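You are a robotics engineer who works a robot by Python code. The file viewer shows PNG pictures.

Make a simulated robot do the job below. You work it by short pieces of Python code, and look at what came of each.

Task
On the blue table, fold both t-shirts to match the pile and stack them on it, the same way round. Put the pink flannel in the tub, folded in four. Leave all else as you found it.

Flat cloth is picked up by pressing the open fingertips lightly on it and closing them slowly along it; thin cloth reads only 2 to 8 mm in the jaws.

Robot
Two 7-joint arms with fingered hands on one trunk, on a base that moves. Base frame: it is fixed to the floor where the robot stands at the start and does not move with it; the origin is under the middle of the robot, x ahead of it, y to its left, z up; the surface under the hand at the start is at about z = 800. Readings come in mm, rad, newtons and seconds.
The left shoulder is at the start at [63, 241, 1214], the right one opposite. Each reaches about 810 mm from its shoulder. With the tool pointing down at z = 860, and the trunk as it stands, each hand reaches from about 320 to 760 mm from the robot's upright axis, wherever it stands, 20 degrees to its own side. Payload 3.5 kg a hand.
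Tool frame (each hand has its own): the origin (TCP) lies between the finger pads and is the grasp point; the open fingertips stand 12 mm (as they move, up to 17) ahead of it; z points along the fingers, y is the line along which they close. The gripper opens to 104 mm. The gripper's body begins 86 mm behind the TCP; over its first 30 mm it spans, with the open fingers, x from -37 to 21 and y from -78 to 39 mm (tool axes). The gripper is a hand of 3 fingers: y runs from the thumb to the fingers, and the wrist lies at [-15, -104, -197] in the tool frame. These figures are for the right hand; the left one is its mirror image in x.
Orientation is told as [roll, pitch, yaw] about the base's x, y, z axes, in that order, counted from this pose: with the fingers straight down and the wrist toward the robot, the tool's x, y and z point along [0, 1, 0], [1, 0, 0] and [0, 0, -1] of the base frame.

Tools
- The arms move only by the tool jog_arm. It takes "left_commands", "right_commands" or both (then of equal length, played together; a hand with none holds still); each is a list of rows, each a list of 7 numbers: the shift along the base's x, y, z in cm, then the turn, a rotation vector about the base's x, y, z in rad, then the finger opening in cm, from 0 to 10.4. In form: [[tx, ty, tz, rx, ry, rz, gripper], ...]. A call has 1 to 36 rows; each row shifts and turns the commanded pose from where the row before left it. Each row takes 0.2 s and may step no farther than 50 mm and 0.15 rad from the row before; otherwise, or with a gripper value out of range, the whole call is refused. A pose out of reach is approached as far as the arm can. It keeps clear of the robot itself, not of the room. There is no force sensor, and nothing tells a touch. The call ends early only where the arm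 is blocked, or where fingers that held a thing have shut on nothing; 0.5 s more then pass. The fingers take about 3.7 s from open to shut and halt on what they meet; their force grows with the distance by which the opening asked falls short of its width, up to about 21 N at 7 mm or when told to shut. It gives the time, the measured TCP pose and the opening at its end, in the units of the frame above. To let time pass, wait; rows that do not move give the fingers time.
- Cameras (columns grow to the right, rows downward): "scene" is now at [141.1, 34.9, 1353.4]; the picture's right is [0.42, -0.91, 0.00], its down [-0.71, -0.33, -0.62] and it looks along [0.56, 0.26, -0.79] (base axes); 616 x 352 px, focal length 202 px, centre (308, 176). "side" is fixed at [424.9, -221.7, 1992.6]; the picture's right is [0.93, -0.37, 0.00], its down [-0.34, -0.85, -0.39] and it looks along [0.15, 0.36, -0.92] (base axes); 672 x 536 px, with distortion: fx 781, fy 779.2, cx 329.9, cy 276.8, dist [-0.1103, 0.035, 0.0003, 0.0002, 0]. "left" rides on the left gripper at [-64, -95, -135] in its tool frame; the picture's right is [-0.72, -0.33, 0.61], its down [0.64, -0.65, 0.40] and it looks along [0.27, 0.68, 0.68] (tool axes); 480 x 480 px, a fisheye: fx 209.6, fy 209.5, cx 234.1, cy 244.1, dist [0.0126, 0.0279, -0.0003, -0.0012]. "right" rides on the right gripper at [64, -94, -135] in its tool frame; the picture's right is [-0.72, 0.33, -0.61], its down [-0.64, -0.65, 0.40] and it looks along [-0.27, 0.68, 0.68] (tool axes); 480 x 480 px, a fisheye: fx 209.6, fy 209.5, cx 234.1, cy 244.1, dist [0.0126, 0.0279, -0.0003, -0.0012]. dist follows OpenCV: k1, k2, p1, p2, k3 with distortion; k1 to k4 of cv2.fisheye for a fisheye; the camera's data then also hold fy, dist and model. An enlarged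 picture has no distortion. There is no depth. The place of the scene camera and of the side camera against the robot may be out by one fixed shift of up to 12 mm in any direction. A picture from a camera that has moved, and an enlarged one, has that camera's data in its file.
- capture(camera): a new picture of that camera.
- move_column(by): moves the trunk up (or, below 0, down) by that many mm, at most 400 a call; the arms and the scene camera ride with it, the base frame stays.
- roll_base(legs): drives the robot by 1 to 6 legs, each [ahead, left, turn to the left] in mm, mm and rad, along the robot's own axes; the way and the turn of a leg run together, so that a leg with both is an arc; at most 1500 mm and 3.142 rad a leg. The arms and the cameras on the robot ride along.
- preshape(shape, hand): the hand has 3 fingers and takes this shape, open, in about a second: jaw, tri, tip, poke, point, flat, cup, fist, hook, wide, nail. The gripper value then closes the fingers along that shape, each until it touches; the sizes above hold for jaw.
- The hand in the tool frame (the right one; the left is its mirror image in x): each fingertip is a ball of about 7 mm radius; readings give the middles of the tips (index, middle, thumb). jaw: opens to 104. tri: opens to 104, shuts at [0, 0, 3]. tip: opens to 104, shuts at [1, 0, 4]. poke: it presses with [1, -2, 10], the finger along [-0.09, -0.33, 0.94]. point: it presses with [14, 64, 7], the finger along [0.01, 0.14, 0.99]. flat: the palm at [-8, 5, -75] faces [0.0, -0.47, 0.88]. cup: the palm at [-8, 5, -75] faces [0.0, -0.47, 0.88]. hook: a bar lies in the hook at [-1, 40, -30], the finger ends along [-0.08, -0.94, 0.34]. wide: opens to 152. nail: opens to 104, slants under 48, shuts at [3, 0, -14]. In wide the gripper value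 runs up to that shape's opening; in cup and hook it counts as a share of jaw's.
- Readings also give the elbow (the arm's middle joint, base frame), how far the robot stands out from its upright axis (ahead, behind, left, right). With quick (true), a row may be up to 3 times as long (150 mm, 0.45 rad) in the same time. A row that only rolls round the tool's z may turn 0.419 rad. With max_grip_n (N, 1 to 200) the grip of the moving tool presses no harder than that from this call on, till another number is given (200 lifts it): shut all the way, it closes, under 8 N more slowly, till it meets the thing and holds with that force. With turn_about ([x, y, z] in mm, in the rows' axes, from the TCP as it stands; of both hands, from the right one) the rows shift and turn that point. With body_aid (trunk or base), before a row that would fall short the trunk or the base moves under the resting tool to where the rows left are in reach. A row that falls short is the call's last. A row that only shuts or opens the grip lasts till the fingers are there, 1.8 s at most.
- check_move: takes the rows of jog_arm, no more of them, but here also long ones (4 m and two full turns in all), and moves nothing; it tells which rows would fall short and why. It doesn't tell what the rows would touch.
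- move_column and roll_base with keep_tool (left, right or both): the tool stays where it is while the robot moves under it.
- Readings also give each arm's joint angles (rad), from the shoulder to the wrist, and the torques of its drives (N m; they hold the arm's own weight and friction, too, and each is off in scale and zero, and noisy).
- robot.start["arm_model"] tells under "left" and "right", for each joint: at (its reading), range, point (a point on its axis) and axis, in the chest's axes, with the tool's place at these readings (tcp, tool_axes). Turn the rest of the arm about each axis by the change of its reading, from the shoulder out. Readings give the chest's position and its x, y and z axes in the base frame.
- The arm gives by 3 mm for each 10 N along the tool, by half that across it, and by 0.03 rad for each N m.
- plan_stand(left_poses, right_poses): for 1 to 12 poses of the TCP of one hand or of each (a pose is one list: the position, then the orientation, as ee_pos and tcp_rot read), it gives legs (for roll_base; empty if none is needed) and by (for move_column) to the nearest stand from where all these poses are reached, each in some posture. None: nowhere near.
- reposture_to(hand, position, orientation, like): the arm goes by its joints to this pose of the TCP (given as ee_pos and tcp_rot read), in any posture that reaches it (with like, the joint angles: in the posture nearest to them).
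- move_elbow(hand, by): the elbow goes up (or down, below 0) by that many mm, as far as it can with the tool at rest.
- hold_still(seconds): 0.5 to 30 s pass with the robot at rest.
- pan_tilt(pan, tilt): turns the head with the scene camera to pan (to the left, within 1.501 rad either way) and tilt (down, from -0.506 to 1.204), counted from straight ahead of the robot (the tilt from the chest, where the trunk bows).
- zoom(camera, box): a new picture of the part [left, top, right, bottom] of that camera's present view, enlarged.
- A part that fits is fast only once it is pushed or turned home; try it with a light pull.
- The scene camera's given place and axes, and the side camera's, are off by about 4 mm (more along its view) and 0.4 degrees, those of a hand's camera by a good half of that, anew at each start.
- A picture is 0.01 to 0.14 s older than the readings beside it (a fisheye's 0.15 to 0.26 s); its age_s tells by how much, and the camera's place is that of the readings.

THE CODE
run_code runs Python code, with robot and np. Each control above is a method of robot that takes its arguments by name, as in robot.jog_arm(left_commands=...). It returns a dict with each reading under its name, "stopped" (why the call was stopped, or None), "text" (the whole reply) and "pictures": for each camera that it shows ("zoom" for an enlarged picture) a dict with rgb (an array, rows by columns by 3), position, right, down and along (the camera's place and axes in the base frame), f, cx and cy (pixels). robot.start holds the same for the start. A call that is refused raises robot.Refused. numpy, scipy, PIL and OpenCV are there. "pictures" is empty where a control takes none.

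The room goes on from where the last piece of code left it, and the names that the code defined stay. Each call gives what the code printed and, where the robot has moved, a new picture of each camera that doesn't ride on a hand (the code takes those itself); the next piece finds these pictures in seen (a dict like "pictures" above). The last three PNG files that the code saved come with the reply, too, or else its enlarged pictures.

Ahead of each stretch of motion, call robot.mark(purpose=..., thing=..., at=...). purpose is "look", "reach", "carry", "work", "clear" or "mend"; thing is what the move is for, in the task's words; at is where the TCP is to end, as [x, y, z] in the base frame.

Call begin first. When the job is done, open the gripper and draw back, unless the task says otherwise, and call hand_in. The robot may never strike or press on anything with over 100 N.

Request:
begin()

```text
The code runs in /workdir/runs/start0.
time_s: 0.0
left_ee_pos: [472.5, 344.2, 990.2]
left_tcp_rot: [0.002, 0.0, 0.0]
left_grip_width: 103.6
left_shape: jaw
left_fingertips: [[-5.7, 58.4, 3.1], [10.5, 58.8, 4.1], [0.4, -59.4, 1.3]]
left_joint angles: [0.466, 0.785, -0.026, 2.143, 0.735, -1.676, 0.412]
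left_joint torques: [8.87, 6.26, 3.91, 2.25, -0.18, 0.47, 0.02]
left_elbow: [162.0, 453.0, 1023.0]
right_ee_pos: [462.7, -95.0, 979.4]
right_tcp_rot: [0.002, 0.0, 0.0]
right_grip_width: 103.6
right_shape: jaw
right_fingertips: [[5.8, 58.3, 3.3], [-10.1, 58.3, 3.3], [0.0, -59.0, 2.1]]
right_joint angles: [1.321, 0.578, -1.307, 2.159, 0.691, -1.707, 1.4]
right_joint torques: [11.61, 0.95, 5.3, 1.23, -0.53, 0.21, -0.04]
right_elbow: [315.0, -382.0, 1124.0]
trunk travel left (down, up): [-310.0, 444.0]
robot x, y, heading: [-1.2, 0.3, 0.0]
stands out: [550.0, 240.0, 530.0, 450.0]
chest position: [43.0, 0.1, 1216.1]
chest axes: [[0.9929, 0.0, -0.1193], [0.0, 1.0, 0.0], [0.1193, 0.0, 0.9929]]
head pan, tilt: [0.433, 0.906]
at 0 s; pictures: scene, side
```

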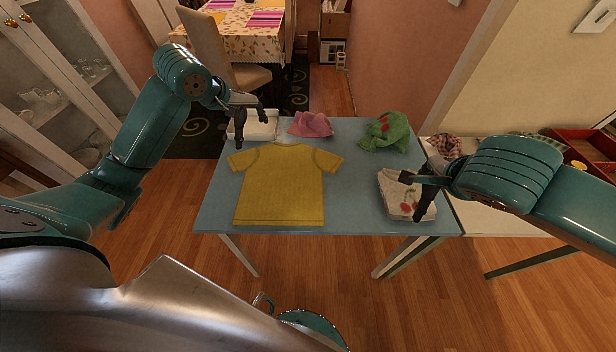

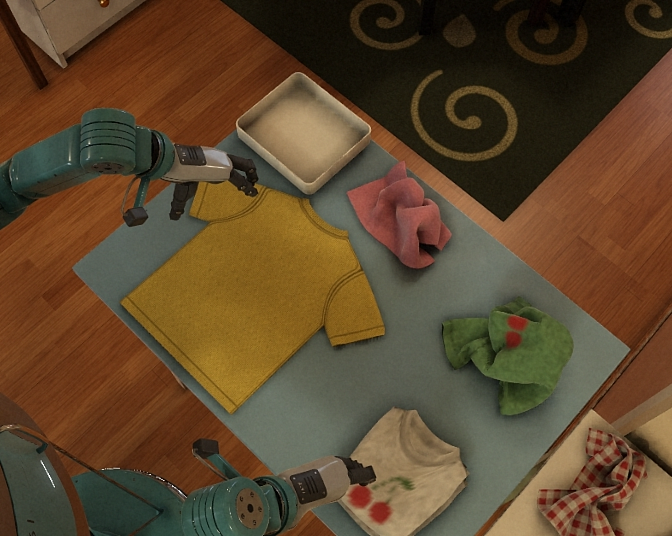

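```python
import numpy as np, cv2
from PIL import Image
print(robot.start.keys())
for k,v in robot.start['pictures'].items():
    print(k, {kk:(vv if kk!='rgb' else vv.shape) for kk,vv in v.items()})
print(robot.start['arm_model'])
r=robot.zoom(camera='side', box=[310,376,510,536])
Image.fromarray(r['pictures']['zoom']['rgb']).save('z1.png')
print({kk:(vv if kk!='rgb' else vv.shape) for kk,vv in r['pictures']['zoom'].items()})
r=robot.zoom(camera='side', box=[410,270,610,430])
Image.fromarray(r['pictures']['zoom']['rgb']).save('z2.png')
r=robot.zoom(camera='side', box=[100,150,420,420])
Image.fromarray(r['pictures']['zoom']['rgb']).save('z3.png')
```

```text
dict_keys(['stopped', 'text', 'time_s', 'left_ee_pos', 'left_tcp_rot', 'left_grip_width', 'left_shape', 'left_fingertips', 'left_joint angles', 'left_joint torques', 'left_elbow', 'right_ee_pos', 'right_tcp_rot', 'right_grip_width', 'right_shape', 'right_fingertips', 'right_joint angles', 'right_joint torques', 'right_elbow', 'trunk travel left (down, up)', 'robot x, y, heading', 'stands out', 'chest position', 'chest axes', 'head pan, tilt', 'pictures', 'arm_model'])
scene {'position': array([ 141.1,   34.9, 1353.4]), 'right': array([ 0.4187, -0.9081,  0.    ]), 'down': array([-0.7148, -0.3296, -0.6168]), 'along': array([ 0.5601,  0.2583, -0.7871]), 'f': 202.5, 'cx': 308.0, 'cy': 176.0, 'age_s': 0.032, 'rgb': (352, 616, 3)}
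right {'position': array([ 368.9,  -31.5, 1115.6]), 'right': array([ 0.3256, -0.7215,  0.611 ]), 'down': array([-0.6532, -0.6389, -0.4063]), 'along': array([ 0.6836, -0.2668, -0.6793]), 'f': 209.6, 'cx': 234.1, 'cy': 244.1, 'fy': 209.5, 'dist': array([ 0.0126,  0.0279, -0.0003, -0.0012]), 'model': 'fisheye', 'age_s': 0.219, 'rgb': (480, 480, 3)}
left {'position': array([ 378.3,  280.4, 1125.7]), 'right': array([-0.3259, -0.7171, -0.6161]), 'down': array([-0.6519,  0.6424, -0.4029]), 'along': array([ 0.6847,  0.2703, -0.6768]), 'f': 209.6, 'cx': 234.1, 'cy': 244.1, 'fy': 209.5, 'dist': array([ 0.0126,  0.0279, -0.0003, -0.0012]), 'model': 'fisheye', 'age_s': 0.254, 'rgb': (480, 480, 3)}
side {'position': array([ 424.9, -221.7, 1992.6]), 'right': array([ 0.928 , -0.3727,  0.    ]), 'down': array([-0.3426, -0.8532, -0.3933]), 'along': array([ 0.1466,  0.365 , -0.9194]), 'f': 781.0, 'cx': 329.9, 'cy': 276.8, 'fy': 779.2, 'dist': array([-0.1103,  0.035 ,  0.0003,  0.0002,  0.    ]), 'model': 'radial', 'age_s': 0.107, 'rgb': (536, 672, 3)}
{'left': {'at': [0.46635, 0.78592, -0.02566, 2.14414, 0.73566, -1.67517, 0.41155], 'range': [[-1.15192, 2.96706], [-0.40143, 2.56563], [-2.56563, 2.56563], [0.03491, 2.51327], [-2.86234, 2.86234], [-2.00713, 2.00713], [-3.00197, 3.00197]], 'point': [[20.0, 173.5, 0.0], [20.0, 240.5, 0.0], [48.8, 304.5, -57.1], [141.7, 453.4, -178.0], [215.5, 434.6, -123.5], [326.2, 359.1, 10.2], [364.3, 359.1, -29.4]], 'axis': [[0.0, -1.0, 0.0], [0.8932, 0.0, 0.4496], [-0.3178, -0.7074, 0.6313], [0.2951, -0.7065, -0.6432], [-0.5846, 0.3989, -0.7065], [-0.2883, -0.9161, -0.2787], [-0.6933, -0.001, 0.7206]], 'slides': [False, False, False, False, False, False, False], 'tcp': [453.6, 344.3, -173.1], 'tool_axes': [[0.0001, 1.0, 0.0015], [0.9928, -0.0003, 0.12],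 [0.12, 0.0015, -0.9928]]}, 'right': {'at': [1.32139, 0.57753, -1.30708, 2.1588, 0.69045, -1.70693, 1.39906], 'range': [[-1.15192, 2.96706], [-0.40143, 2.56563], [-2.56563, 2.56563], [0.03491, 2.51327], [-2.86234, 2.86234], [-2.00713, 2.00713], [-3.00197, 3.00197]], 'point': [[20.0, -173.5, 0.0], [20.0, -240.5, 0.0], [93.5, -289.9, -18.7], [281.4, -381.9, -58.9], [312.5, -295.2, -42.5], [317.8, -110.4, -1.5], [355.9, -110.4, -41.2]], 'axis': [[0.0, -1.0, 0.0], [-0.2469, 0.0, -0.969], [0.8119, -0.5459, -0.2068], [0.1004, -0.2185, 0.9707], [0.0282, 0.9758, 0.2167], [0.7108, -0.172, 0.682], [0.6925, 0.0012, -0.7214]], 'slides': [False, False, False, False, False, False, False], 'tcp': [445.0, -95.0, -184.9], 'tool_axes': [[0.0, 1.0, 0.0016], [0.9929, -0.0002, 0.1189], [0.1189, 0.0016, -0.9929]]}}
{'position': array([ 424.9, -221.7, 1992.6]), 'right': array([ 0.928 , -0.3727,  0.    ]), 'down': array([-0.3426, -0.8532, -0.3933]), 'along': array([ 0.1466,  0.365 , -0.9194]), 'f': 2548.6, 'cx': 69.9, 'cy': -325.2, 'age_s': 0.107, 'rgb': (538, 672, 3)}
at 0 s; pictures: z1.png, z2.png, z3.png
```

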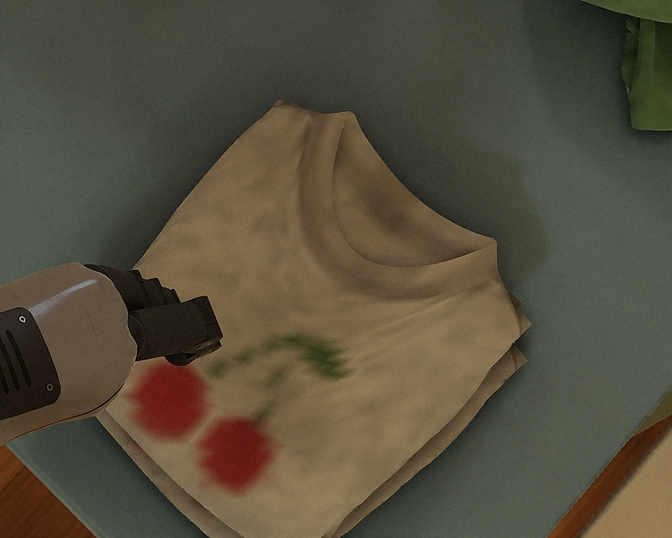

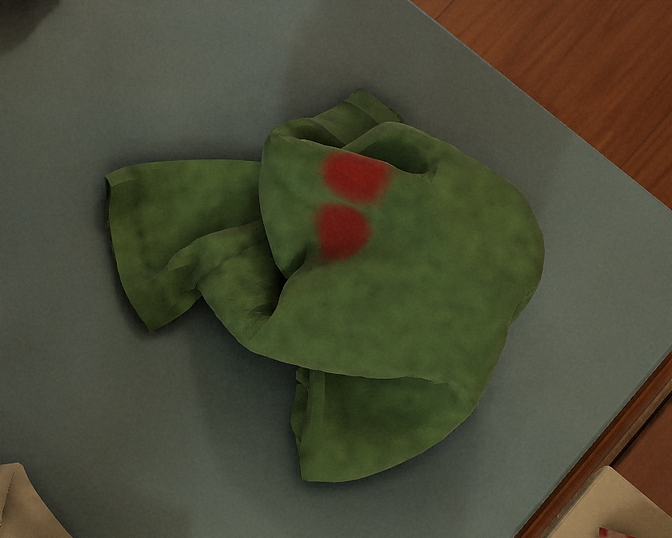

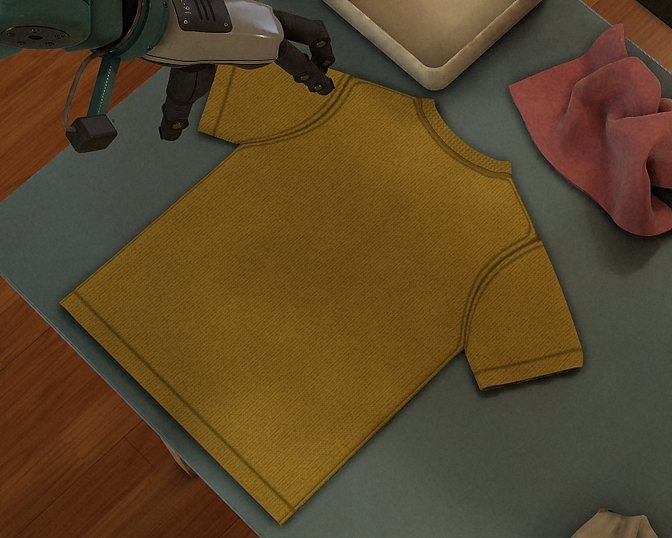

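```python
import pickle
def cap(c):
    return robot.capture(camera=c)['pictures'][c]
def zm(c,box):
    return robot.zoom(camera=c,box=box)['pictures']['zoom']
def sv(p,n,s=1):
    im=Image.fromarray(p['rgb'] if isinstance(p,dict) else p)
    if s!=1: im=im.resize((int(im.width*s),int(im.height*s)),Image.LANCZOS)
    im.save(n)
R0=cap('right');L0=cap('left')
sv(R0,'r.png',2);sv(L0,'l.png',2)
sv(zm('scene',[180,90,480,260]),'s.png',1.5)
```

```text
at 0 s; pictures: r.png, l.png, s.png
```

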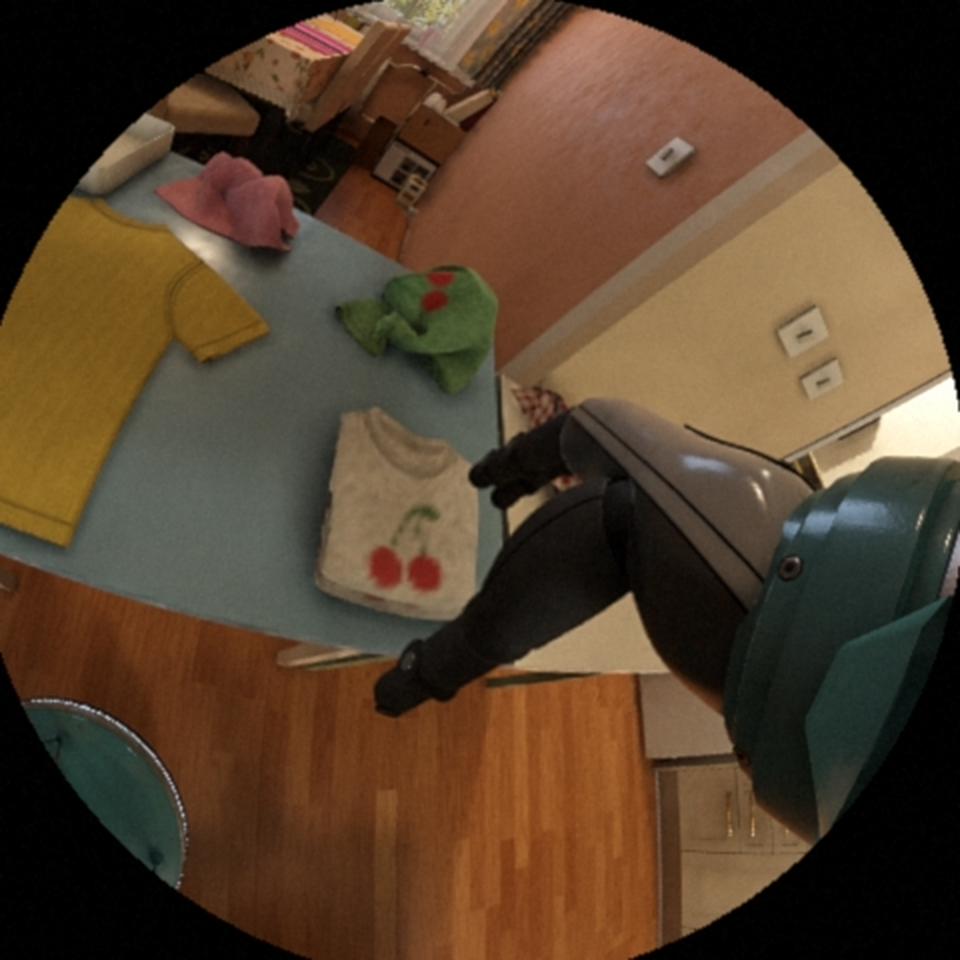

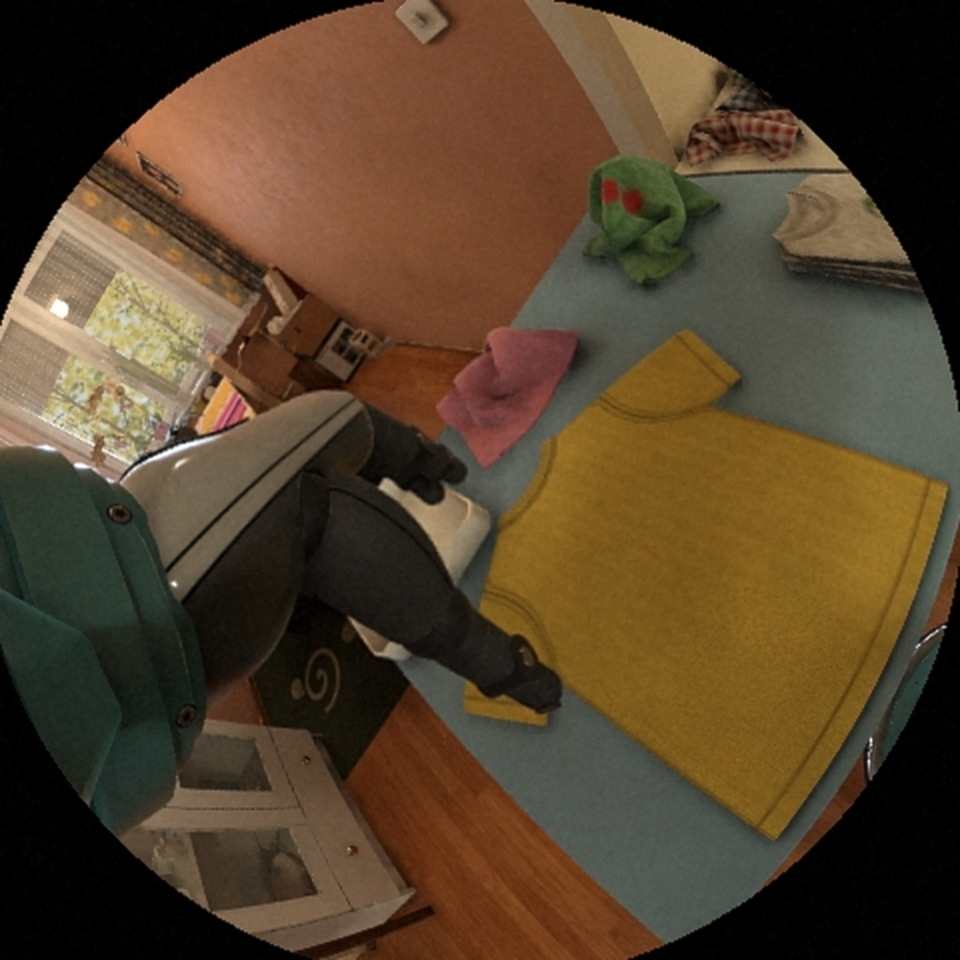

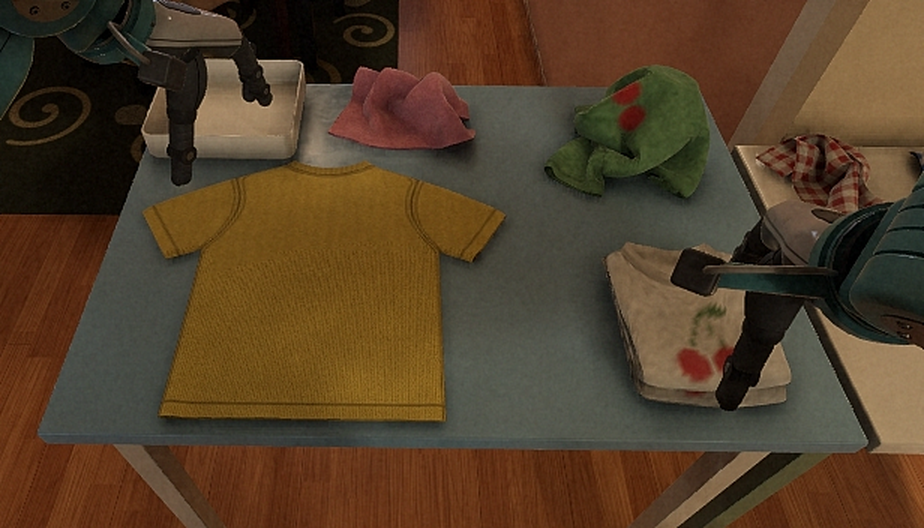

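```python
def proj(p,P):
    P=np.asarray(P,float); d=P-p['position']
    x=d@p['right'];y=d@p['down'];z=d@p['along']
    fy=p.get('fy',p['f']); m=p.get('model')
    if m=='fisheye':
        r=np.hypot(x,y); th=np.arctan2(r,z); k=p['dist']
        td=th*(1+k[0]*th**2+k[1]*th**4+k[2]*th**6+k[3]*th**8)
        s=td/np.maximum(r,1e-9); u=x*s; v=y*s
    else:
        u=x/z; v=y/z
        if m=='radial':
            k1,k2,p1,p2,k3=p['dist']; r2=u*u+v*v; f=1+k1*r2+k2*r2*r2+k3*r2**3
            u,v=u*f+2*p1*u*v+p2*(r2+2*u*u), v*f+p1*(r2+2*v*v)+2*p2*u*v
        u=np.where(z>0,u,1e3)
    return np.stack([p['f']*u+p['cx'],fy*v+p['cy']],-1)
def ray(p,uv):
    fy=p.get('fy',p['f']); m=p.get('model')
    K=np.array([[p['f'],0,p['cx']],[0,fy,p['cy']],[0,0,1]])
    if m=='fisheye':
        u=(uv[0]-p['cx'])/p['f']; v=(uv[1]-p['cy'])/fy; td=np.hypot(u,v); k=p['dist']; th=td
        for _ in range(30): th=td/(1+k[0]*th**2+k[1]*th**4+k[2]*th**6+k[3]*th**8)
        d=np.array([u/td*np.sin(th),v/td*np.sin(th),np.cos(th)])
    elif m=='radial':
        q=cv2.undistortPoints(np.array([[uv]],float),K,np.array(p['dist']))[0,0]; d=np.array([q[0],q[1],1])
    else: d=np.array([(uv[0]-p['cx'])/p['f'],(uv[1]-p['cy'])/fy,1])
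    d=d[0]*p['right']+d[1]*p['down']+d[2]*p['along']
    return d/np.linalg.norm(d)
def onz(p,uv,z):
    d=ray(p,uv); return p['position']+d*(z-p['position'][2])/d[2]
def tri(*obs):
    A=np.zeros((3,3));b=np.zeros(3)
    for p,uv in obs:
        d=ray(p,uv);M=np.eye(3)-np.outer(d,d);A+=M;b+=M@p['position']
    X=np.linalg.solve(A,b)
    res=[np.linalg.norm((np.eye(3)-np.outer(ray(p,uv),ray(p,uv)))@(X-p['position'])) for p,uv in obs]
    return X.round(1),np.round(res,1)
S0=cap('side');C0=cap('scene')
# yellow hem corners
print(tri((S0,(121.5,302)),(L0,(777/2,840/2))))
print(tri((S0,(232,413)),(L0,(948/2,485/2)),(R0,(67/2,547/2))))
print(tri((L0,(948/2,485/2)),(R0,(67/2,547/2))))
print(tri((L0,(690/2,329/2)),(R0,(269/2,329/2))))
print(tri((L0,(742/2,379/2)),(R0,(200/2,362/2))))
print(tri((S0,(384.5,334)),(L0,(690/2,329/2)),(R0,(269/2,329/2))))
for uv in [(73,268),(630,349)]: print(onz(S0,uv,800))
for uv in [(192,231),(462,234.5),(407,118)]: print(onz(C0,uv,800))
```

```text
(array([283.7, 326.7, 820.4]), array([2.8, 2.8]))
(array([390.2,  88. , 803.9]), array([5.7, 0.5, 5.3]))
(array([391.4,  84.4, 798.9]), array([0.7, 0.7]))
(array([661.3, 115.8, 805.6]), array([0.9, 0.9]))
(array([578.4, 128.4, 802.1]), array([0.7, 0.7]))
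(array([657.7, 118.3, 809.8]), array([4.4, 1. , 4.2]))
[218.36798901 428.59459024 800.        ]
[1019.60356481  -48.36167009  800.        ]
[214.20576553 434.30097532 800.        ]
[ 526.37043562 -267.52912065  800.        ]
[1020.04223666  -47.82951336  800.        ]
at 0 s; pictures: none, as the robot has not moved
```

```python
TH=0.42
eu=np.array([np.cos(TH),np.sin(TH),0]);ev=np.array([-np.sin(TH),np.cos(TH),0]);ez=np.array([0,0,1.])
def W(u,v,z): return u*eu+v*ev+z*ez
def T(P): P=np.asarray(P,float); return np.array([P@eu,P@ev,P[2]])
def ortho(p,z=800,ur=(330,960),vr=(-500,350),s=1.2,grid=50,name=None,marks=()):
    us=ur[1]-np.arange(int((ur[1]-ur[0])*s))/s; vs=vr[1]-np.arange(int((vr[1]-vr[0])*s))/s
    U,V=np.meshgrid(us,vs,indexing='ij')
    P=U[...,None]*eu+V[...,None]*ev+z*ez
    q=proj(p,P).astype(np.float32)
    im=cv2.remap(p['rgb'],q[...,0],q[...,1],cv2.INTER_CUBIC)
    im=np.clip(255*(im/255.)**0.75,0,255).astype(np.uint8)
    if grid:
        ov=im.copy()
        for u in range(int(np.ceil(ur[0]/grid))*grid,int(ur[1]),grid):
            y=int(round((ur[1]-u)*s)); cv2.line(ov,(0,y),(im.shape[1],y),(255,255,255),1)
        for v in range(int(np.ceil(vr[0]/grid))*grid,int(vr[1]),grid):
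            x=int(round((vr[1]-v)*s)); cv2.line(ov,(x,0),(x,im.shape[0]),(255,255,255),1)
        im=cv2.addWeighted(im,0.75,ov,0.25,0)
        for u in range(int(np.ceil(ur[0]/grid))*grid,int(ur[1]),grid):
            y=int(round((ur[1]-u)*s)); cv2.putText(im,str(u),(2,y-2),cv2.FONT_HERSHEY_SIMPLEX,0.4,(0,255,255),1)
        for v in range(int(np.ceil(vr[0]/grid))*grid,int(vr[1]),grid):
            x=int(round((vr[1]-v)*s)); cv2.putText(im,str(v),(x+2,12),cv2.FONT_HERSHEY_SIMPLEX,0.4,(0,255,255),1)
    for m in marks:
        cv2.circle(im,(int(round((vr[1]-m[1])*s)),int(round((ur[1]-m[0])*s))),4,(255,0,255),1)
    if name: Image.fromarray(im).save(name)
    return im
ortho(S0,name='o1.png');ortho(L0,name='o2.png');ortho(R0,name='o3.png');
```

```text
at 0 s; pictures: o1.png, o2.png, o3.png
```

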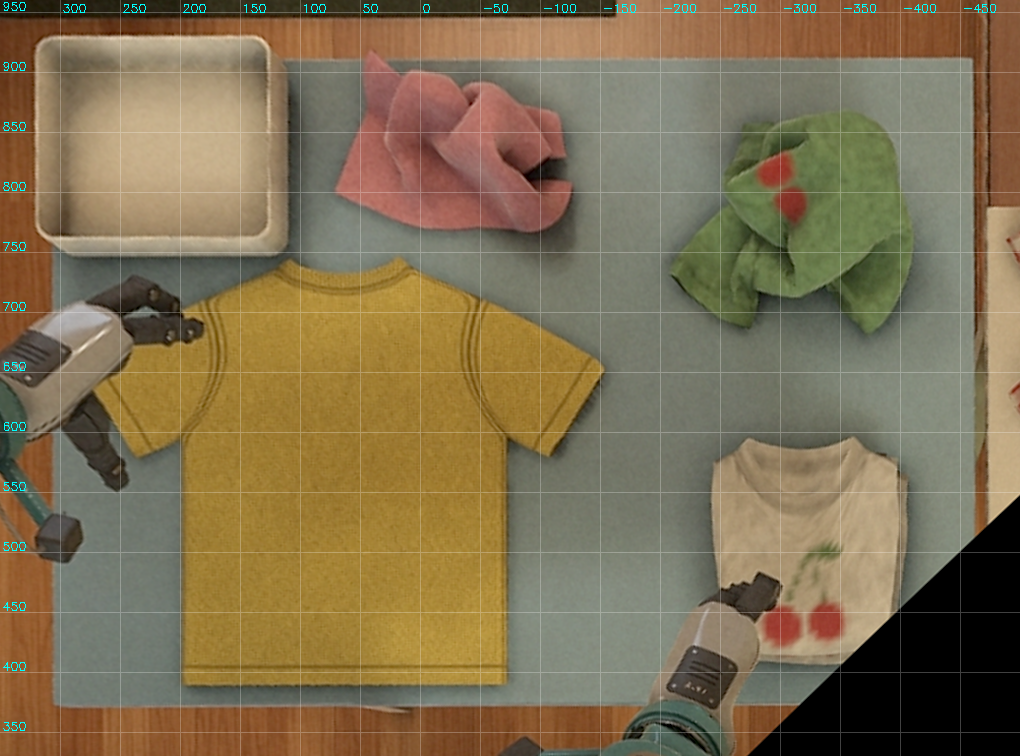

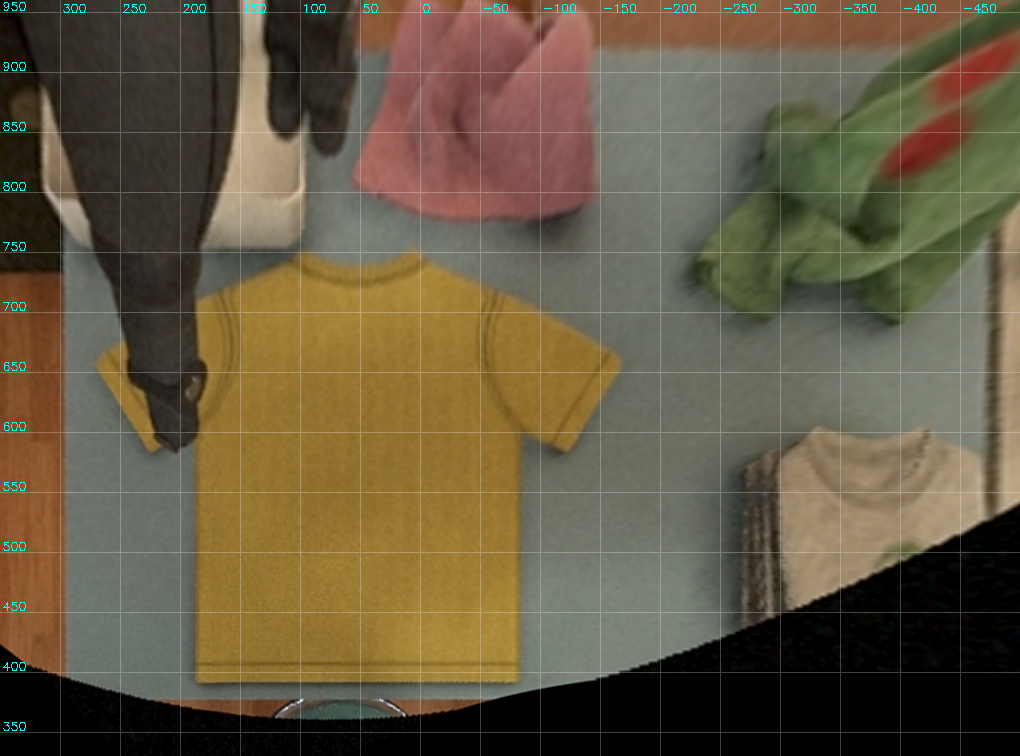

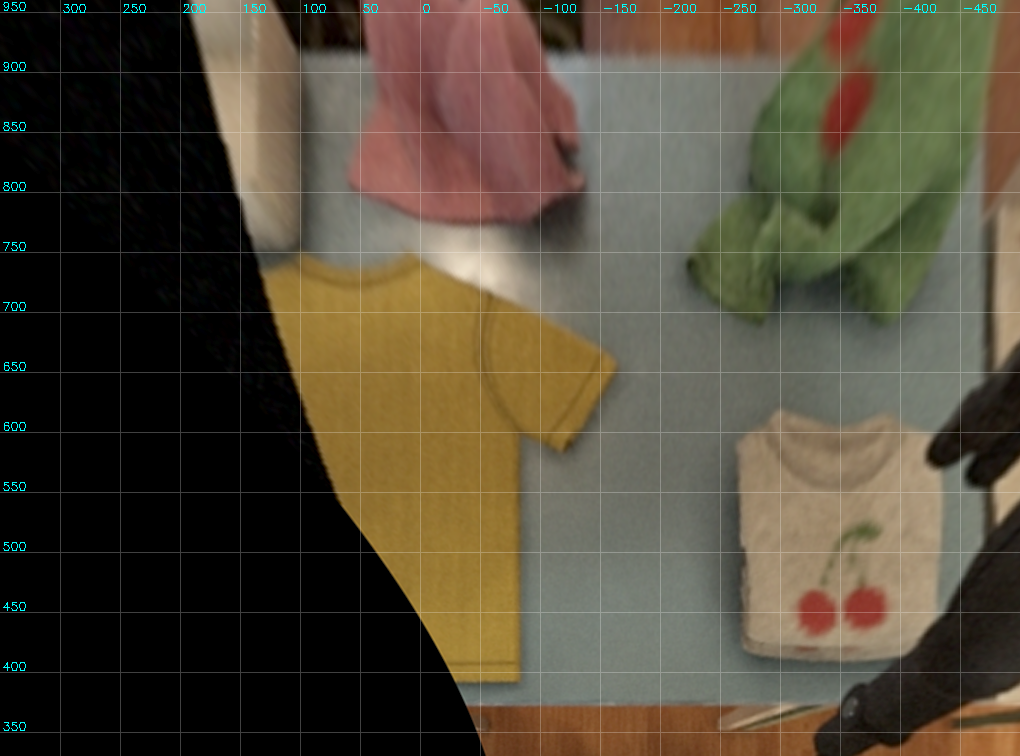

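```python
pl=zm('left',[375,75,475,175]); sv(pl,'a.png',1.5)
pr=zm('right',[145,195,265,315]); sv(pr,'b.png',1.5)
ps=zm('scene',[365,155,455,235]); sv(ps,'c.png',1.5)
```

```text
at 0 s; pictures: a.png, b.png, c.png
```

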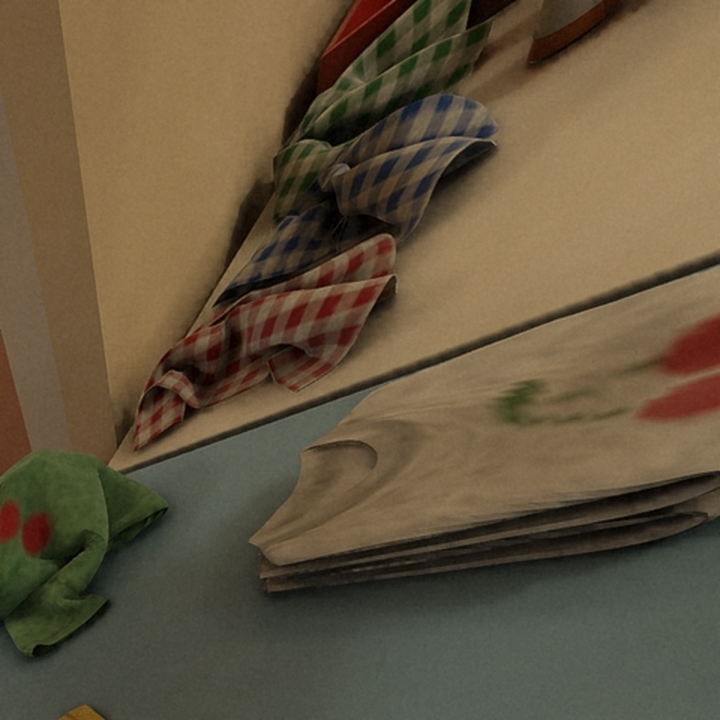

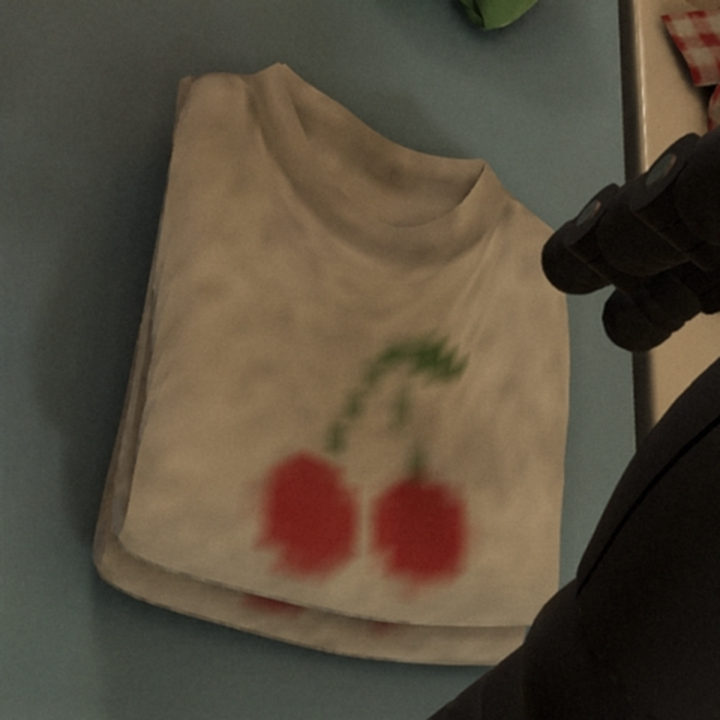

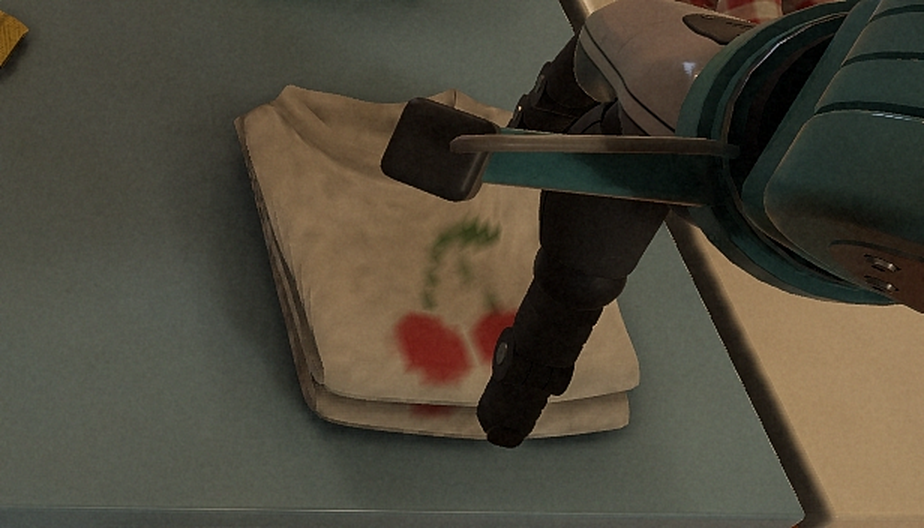

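```python
SIDE_FIX=W(3.5,-11,0)
_cap=cap;_zm=zm
def cap(c):
    p=robot.capture(camera=c)['pictures'][c]
    if c=='side': p['position']=p['position']+SIDE_FIX
    return p
def zm(c,box):
    p=robot.zoom(camera=c,box=box)['pictures']['zoom']
    if c=='side': p['position']=p['position']+SIDE_FIX
    return p
S0=cap('side')
z1=zm('side',[310,376,510,536])
k=1.5
def pp(*a):
    X,r=tri(*a); print(T(X).round(1),r)
pp((pl,(250/k,541/k)),(pr,(282/k,63/k)),(z1,(350,112)))
pp((pl,(301/k,450/k)),(pr,(485/k,159/k)),(z1,(496,240)))
pp((pl,(275/k,565/k)),(pr,(192/k,77/k)),(z1,(281,101)))
pp((pr,(308/k,515/k)),(z1,(169,400)),(ps,(432/k,347/k)))
pp((pr,(419/k,530/k)),(z1,(236,455)))
ortho(S0,z=826,ur=(380,640),vr=(-470,-210),s=3,name='a.png')
ortho(pr,z=826,ur=(380,640),vr=(-470,-210),s=3,name='b.png')
sv(zm('side',[330,150,470,280]),'c.png',1.5)
```

```text
[ 589.3 -287.5  830.8] [0.8 0.7 1.3]
[ 591.6 -373.8  828.4] [0.7 1.1 1.4]
[ 568.7 -260.5  829.6] [3.3 0.5 3.5]
[ 439.4 -314.1  826.3] [4.3 0.9 5.1]
[ 440.7 -352.5  830.5] [1. 1.]
at 0 s; pictures: a.png, b.png, c.png
```

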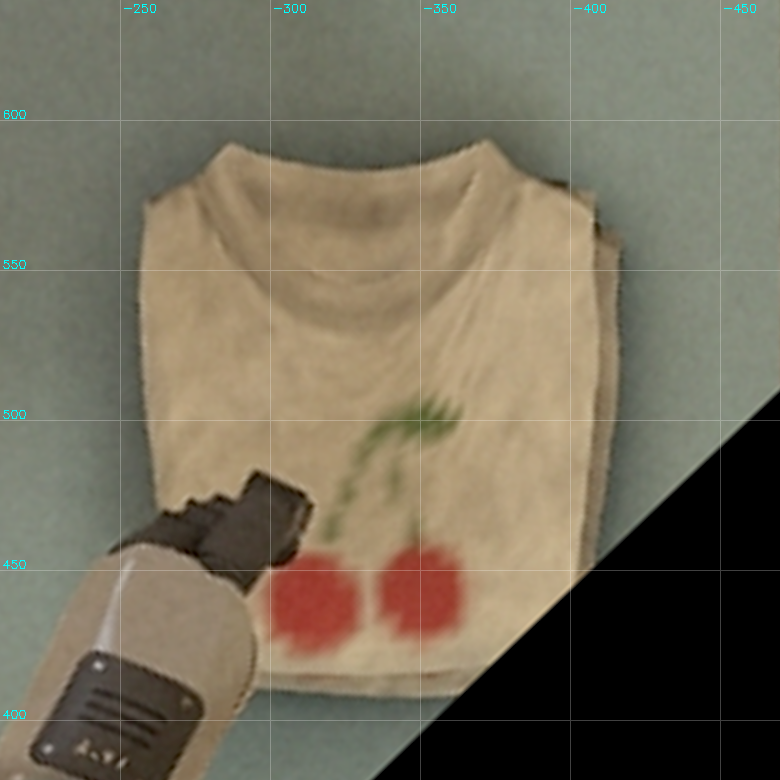

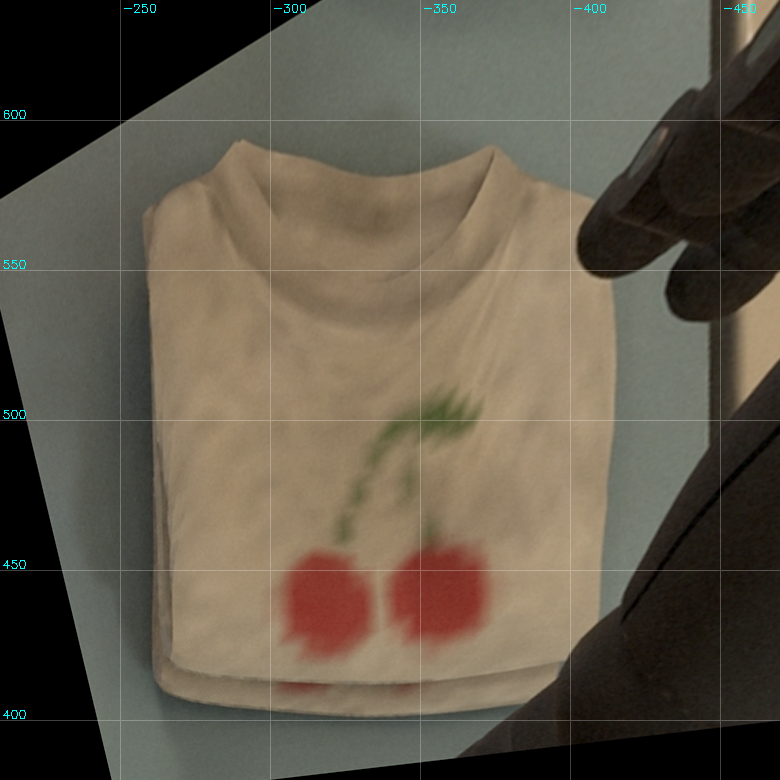

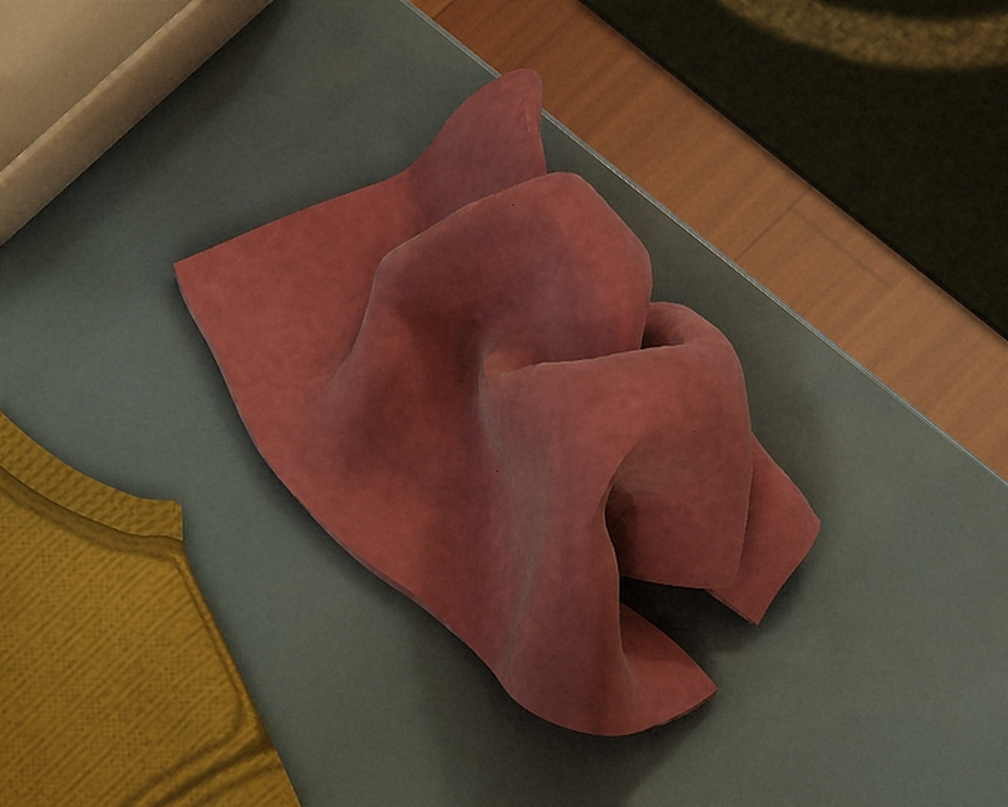

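```python
from scipy.spatial.transform import Rotation as Rot, Slerp
from scipy.optimize import least_squares
RZ0=np.array([[0,1,0],[1,0,0],[0,0,-1.]]).T
def rpy2R(r): return Rot.from_euler('xyz',r).as_matrix()@RZ0
def R2rpy(R): return Rot.from_matrix(R@RZ0.T).as_euler('xyz')
def rv(ax,a): return Rot.from_rotvec(np.asarray(ax,float)*a).as_matrix()
def OR(yaw,tilt=0,side=0):
    # yaw (deg) from the table's +u; tilt>0: fingers point toward the finger side (thumb lower); side: about tool y
    return rv(ez,TH+np.radians(yaw))@rv([0,1,0],-np.radians(tilt))@rv([1,0,0],np.radians(side))@RZ0
AM=robot.start['arm_model']
def fk(h,q,pts=False):
    m=AM[h]; R=np.eye(3); t=np.zeros(3); P=[]
    for i in range(7):
        p=np.array(m['point'][i]); P.append(R@p+t)
        Ri=rv(np.array(m['axis'][i])/np.linalg.norm(m['axis'][i]),q[i]-m['at'][i])
        t=R@(p-Ri@p)+t; R=R@Ri
    pos=R@np.array(m['tcp'])+t; Rt=R@np.array(m['tool_axes']).T
    return (pos,Rt,np.array(P)) if pts else (pos,Rt)
ST=robot.start
def chest_at(u,v,hd,dz=0):
    Rz=rv(ez,TH+np.radians(hd)); c=np.array([44.2,0,1216.1+dz]); A=np.array(robot.start['chest axes']).T
    return W(u,v,0)+Rz@c, Rz@A
def ik(h,pos,R,ch,q0=None):
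    c,A=ch; p=A.T@(pos-c); Rc=A.T@R; m=AM[h]; rg=np.array(m['range'])
    q0=np.array(m['at'] if q0 is None else q0); mid=rg.mean(1); hw=(rg[:,1]-rg[:,0])/2
    def f(q):
        a,B=fk(h,q)
        return np.r_[(a-p),300*Rot.from_matrix(B@Rc.T).as_rotvec(),2*((q-mid)/hw)**3,0.5*(q-q0)]
    s=least_squares(f,np.clip(q0,rg[:,0]+.03,rg[:,1]-.03),bounds=(rg[:,0]+.02,rg[:,1]-.02))
    e=f(s.x); return s.x,np.linalg.norm(e[:3]),np.linalg.norm(e[3:6])/300,np.min(np.minimum(s.x-rg[:,0],rg[:,1]-s.x))
def test(h,lst,ch,q=None):
    for (u,v,z,*o) in lst:
        q,ep,er,mg=ik(h,W(u,v,z),OR(*o),ch,q)
        el=T(ch[0]+ch[1]@fk(h,q,True)[2][3])
        print(h,(u,v,z,*o),q.round(2),'err %.1f %.3f margin %.2f'%(ep,er,mg),'elbow',el.round())
    return q
ch=chest_at(30,40,0)
test('right',[(635,-125,810,60,0),(635,-24,900,70,-15),(635,80,825,70,-35),(405,187,810,90,0),(405,90,825,90,30)],ch)
test('left',[(405,-65,810,-90,0),(405,20,825,-90,30),(635,230,810,-60,0),(635,20,825,-70,-35)],ch)
print(robot.check_move(right_commands=[[0,0,0,0,0,1.5,5]])['text'])
```

```text
right (635, -125, 810, 60, 0) [ 1.03  0.41 -0.91  0.94  1.36 -1.   -0.85] err 0.0 0.000 margin 0.81 elbow [ 331. -300. 1052.]
right (635, -24, 900, 70, -15) [ 1.4   0.12 -1.24  0.75  1.39 -1.24 -0.67] err 0.0 0.000 margin 0.52 elbow [ 386. -209. 1135.]
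right (635, 80, 825, 70, -35) [ 1.36 -0.38 -1.29  0.2   1.13 -1.2  -0.64] err 51.4 0.124 margin 0.02 elbow [ 352.  -63. 1135.]
right (405, 187, 810, 90, 0) [ 1.    0.03 -1.4   1.41  1.05 -0.95 -0.31] err 0.0 0.000 margin 0.43 elbow [ 330. -182. 1024.]
right (405, 90, 825, 90, 30) [ 0.54  0.41 -0.92  1.65  1.55 -0.81 -1.11] err 0.0 0.000 margin 0.82 elbow [ 227. -301.  961.]
left (405, -65, 810, -90, 0) [ 0.84  0.13 -1.21  1.55  0.97 -1.1  -0.41] err 0.0 0.000 margin 0.53 elbow [302. 293. 994.]
left (405, 20, 825, -90, 30) [ 0.46  0.44 -0.79  1.68  1.56 -0.91 -1.16] err 0.0 0.000 margin 0.83 elbow [207. 391. 955.]
left (635, 230, 810, -60, 0) [ 1.02  0.44 -0.86  0.93  1.37 -1.03 -0.91] err 0.0 0.000 margin 0.84 elbow [ 326.  389. 1052.]
left (635, 20, 825, -70, -35) [ 1.34 -0.36 -1.04  0.2   0.88 -1.23 -0.69] err 45.4 0.110 margin 0.04 elbow [ 356.  150. 1134.]
every row is in reach
right fingertips at the last pose, as now bent (base frame): [[461.0, -37.0, 976.0], [478.0, -37.0, 975.0], [458.0, -154.0, 977.0]]
at 0 s; pictures: scene, side
```

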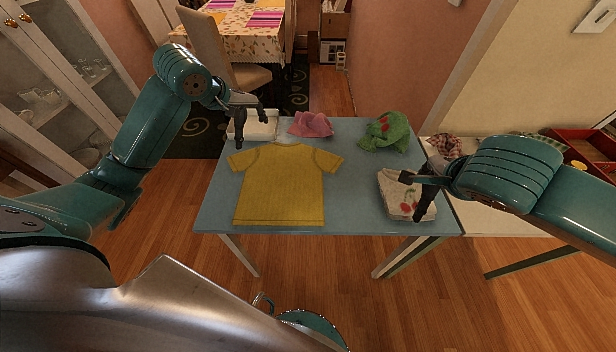

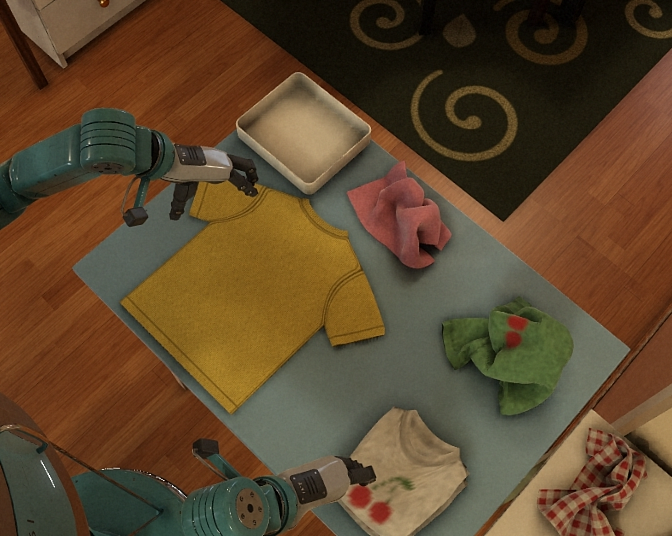

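```python
ch=chest_at(100,52,0)
print('A: same side hand far')
test('right',[(632,-125,810,60,0),(632,-24,900,70,-10),(632,77,825,70,-25),(632,77,825,90,-30)],ch)
test('left',[(408,-60,810,-90,0),(408,15,825,-90,30)],ch)
print('B: crossing hand far')
test('left',[(632,-125,810,-90,0),(632,-125,810,-60,0),(632,77,825,-80,35)],ch)
test('right',[(408,-60,810,90,0),(408,15,825,90,-30)],ch)
print('half fold')
test('right',[(410,0,810,0,0),(410,0,810,30,0),(720,0,825,0,0),(720,0,825,30,0),(720,0,825,0,-25),(720,0,825,30,-25)],ch)
print('flip')
q=test('right',[(590,52,812,0,30),(560,0,1000,0,0),(560,-100,1020,60,-20),(560,-200,1020,120,-30),(560,-330,1000,180,-35),(430,-335,845,180,-65)],ch)
q=test('right',[(590,52,812,0,30),(560,0,1000,0,0),(560,-100,1020,-60,-20),(560,-200,1020,-120,-30),(560,-330,1000,-180,-35),(430,-335,845,180,-65)],ch)
```

```text
A: same side hand far
right (632, -125, 810, 60, 0) [ 0.9   0.68 -1.01  1.42  1.33 -0.92 -0.58] err 0.0 0.000 margin 1.08 elbow [ 351. -359. 1047.]
right (632, -24, 900, 70, -10) [ 1.28  0.45 -1.26  1.41  1.35 -1.18 -0.36] err 0.0 0.000 margin 0.83 elbow [ 428. -294. 1108.]
right (632, 77, 825, 70, -25) [ 1.3  -0.13 -1.43  0.7   1.26 -1.21 -0.41] err 0.0 0.000 margin 0.28 elbow [ 439. -123. 1106.]
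right (632, 77, 825, 90, -30) [ 1.33 -0.29 -1.42  0.42  1.29 -1.28 -0.87] err 0.1 0.000 margin 0.11 elbow [ 428.  -74. 1118.]
left (408, -60, 810, -90, 0) [ 0.75  0.16 -1.28  1.76  0.8  -1.14 -0.22] err 0.0 0.000 margin 0.56 elbow [349. 312. 974.]
left (408, 15, 825, -90, 30) [ 0.38  0.53 -0.93  1.9   1.41 -0.75 -1.01] err 0.0 0.000 margin 0.61 elbow [251. 424. 955.]
B: crossing hand far
left (632, -125, 810, -90, 0) [ 1.27 -0.38 -1.56  0.32  1.88 -0.84 -1.13] err 21.2 0.044 margin 0.02 elbow [ 411.  154. 1105.]
left (632, -125, 810, -60, 0) [ 1.21 -0.32 -1.46  0.57  1.22 -0.69 -0.19] err 0.1 0.000 margin 0.08 elbow [ 411.  170. 1088.]
left (632, 77, 825, -80, 35) [ 0.71  0.25 -0.58  1.04  1.77 -1.05 -1.51] err 0.0 0.000 margin 0.65 elbow [349. 353. 981.]
right (408, -60, 810, 90, 0) [ 0.79  0.91 -1.3   2.13  1.18 -0.87 -0.51] err 0.0 0.000 margin 0.38 elbow [ 299. -410. 1057.]
right (408, 15, 825, 90, -30) [ 1.24  0.31 -1.69  1.95  1.06 -1.38  0.11] err 0.0 0.000 margin 0.56 elbow [ 428. -255. 1081.]
half fold
right (410, 0, 810, 0, 0) [ 0.07  0.25 -0.96  2.24 -0.43 -1.63  0.89] err 0.0 0.000 margin 0.27 elbow [ 165. -239.  915.]
right (410, 0, 810, 30, 0) [ 0.23  0.49 -0.99  2.3   0.   -1.38  0.61] err 0.0 0.000 margin 0.21 elbow [ 210. -311.  940.]
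right (720, 0, 825, 0, 0) [ 1.03  0.14 -1.09  1.13  0.33 -1.16  0.93] err 0.0 0.000 margin 0.54 elbow [ 411. -206. 1040.]
right (720, 0, 825, 30, 0) [ 1.1   0.25 -1.16  1.1   0.78 -0.88  0.29] err 0.0 0.000 margin 0.65 elbow [ 419. -237. 1057.]
right (720, 0, 825, 0, -25) [ 1.35 -0.21 -1.18  0.2   0.96 -1.13  0.44] err 8.3 0.019 margin 0.17 elbow [ 441. -101. 1128.]
right (720, 0, 825, 30, -25) [ 1.36 -0.2  -1.17  0.2   1.08 -1.1  -0.14] err 13.1 0.031 margin 0.17 elbow [ 442. -104. 1129.]
flip
right (590, 52, 812, 0, 30) [ 0.56  0.21 -1.27  1.67 -0.66 -1.3   1.41] err 0.0 0.000 margin 0.61 elbow [ 301. -224.  946.]
right (560, 0, 1000, 0, 0) [ 1.71  0.45 -1.65  2.1   0.91 -1.56  1.68] err 0.0 0.000 margin 0.42 elbow [ 448. -294. 1218.]
right (560, -100, 1020, 60, -20) [ 1.7   0.73 -1.49  1.84  1.58 -1.35  0.06] err 0.0 0.000 margin 0.65 elbow [ 407. -369. 1218.]
right (560, -200, 1020, 120, -30) [ 1.81  0.85 -1.64  1.8   1.77 -1.53 -1.15] err 0.0 0.000 margin 0.48 elbow [ 384. -395. 1239.]
right (560, -330, 1000, 180, -35) [ 1.76  1.22 -1.63  1.88  1.62 -1.6  -2.49] err 0.0 0.000 margin 0.41 elbow [ 294. -462. 1221.]
right (430, -335, 845, 180, -65) [ 0.66  1.63 -1.51  2.39  0.16 -0.77 -1.68] err 0.0 0.000 margin 0.12 elbow [ 171. -491. 1206.]
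right (590, 52, 812, 0, 30) [ 0.56  0.21 -1.27  1.67 -0.66 -1.3   1.41] err 0.0 0.000 margin 0.61 elbow [ 301. -224.  946.]
right (560, 0, 1000, 0, 0) [ 1.71  0.45 -1.65  2.1   0.91 -1.56  1.68] err 0.0 0.000 margin 0.42 elbow [ 448. -294. 1218.]
right (560, -100, 1020, -60, -20) [ 1.99  0.59 -1.85  1.9   1.56 -1.59  2.32] err 0.0 0.000 margin 0.42 elbow [ 420. -334. 1286.]
right (560, -200, 1020, -120, -30) [ 2.37  0.77 -2.37  1.92  1.93 -1.29  2.98] err 0.1 0.000 margin 0.02 elbow [ 357. -383. 1343.]
right (560, -330, 1000, -180, -35) [ 2.26  0.93 -2.55  1.3   2.26 -1.35  2.98] err 73.4 0.306 margin 0.02 elbow [ 339. -421. 1298.]
right (430, -335, 845, 180, -65) [ 2.42  2.55 -2.55  2.26  0.96 -1.11  2.98] err 41.5 0.165 margin 0.02 elbow [ 1.000e+00 -3.710e+02  1.035e+03]
at 0 s; pictures: none, as the robot has not moved
```

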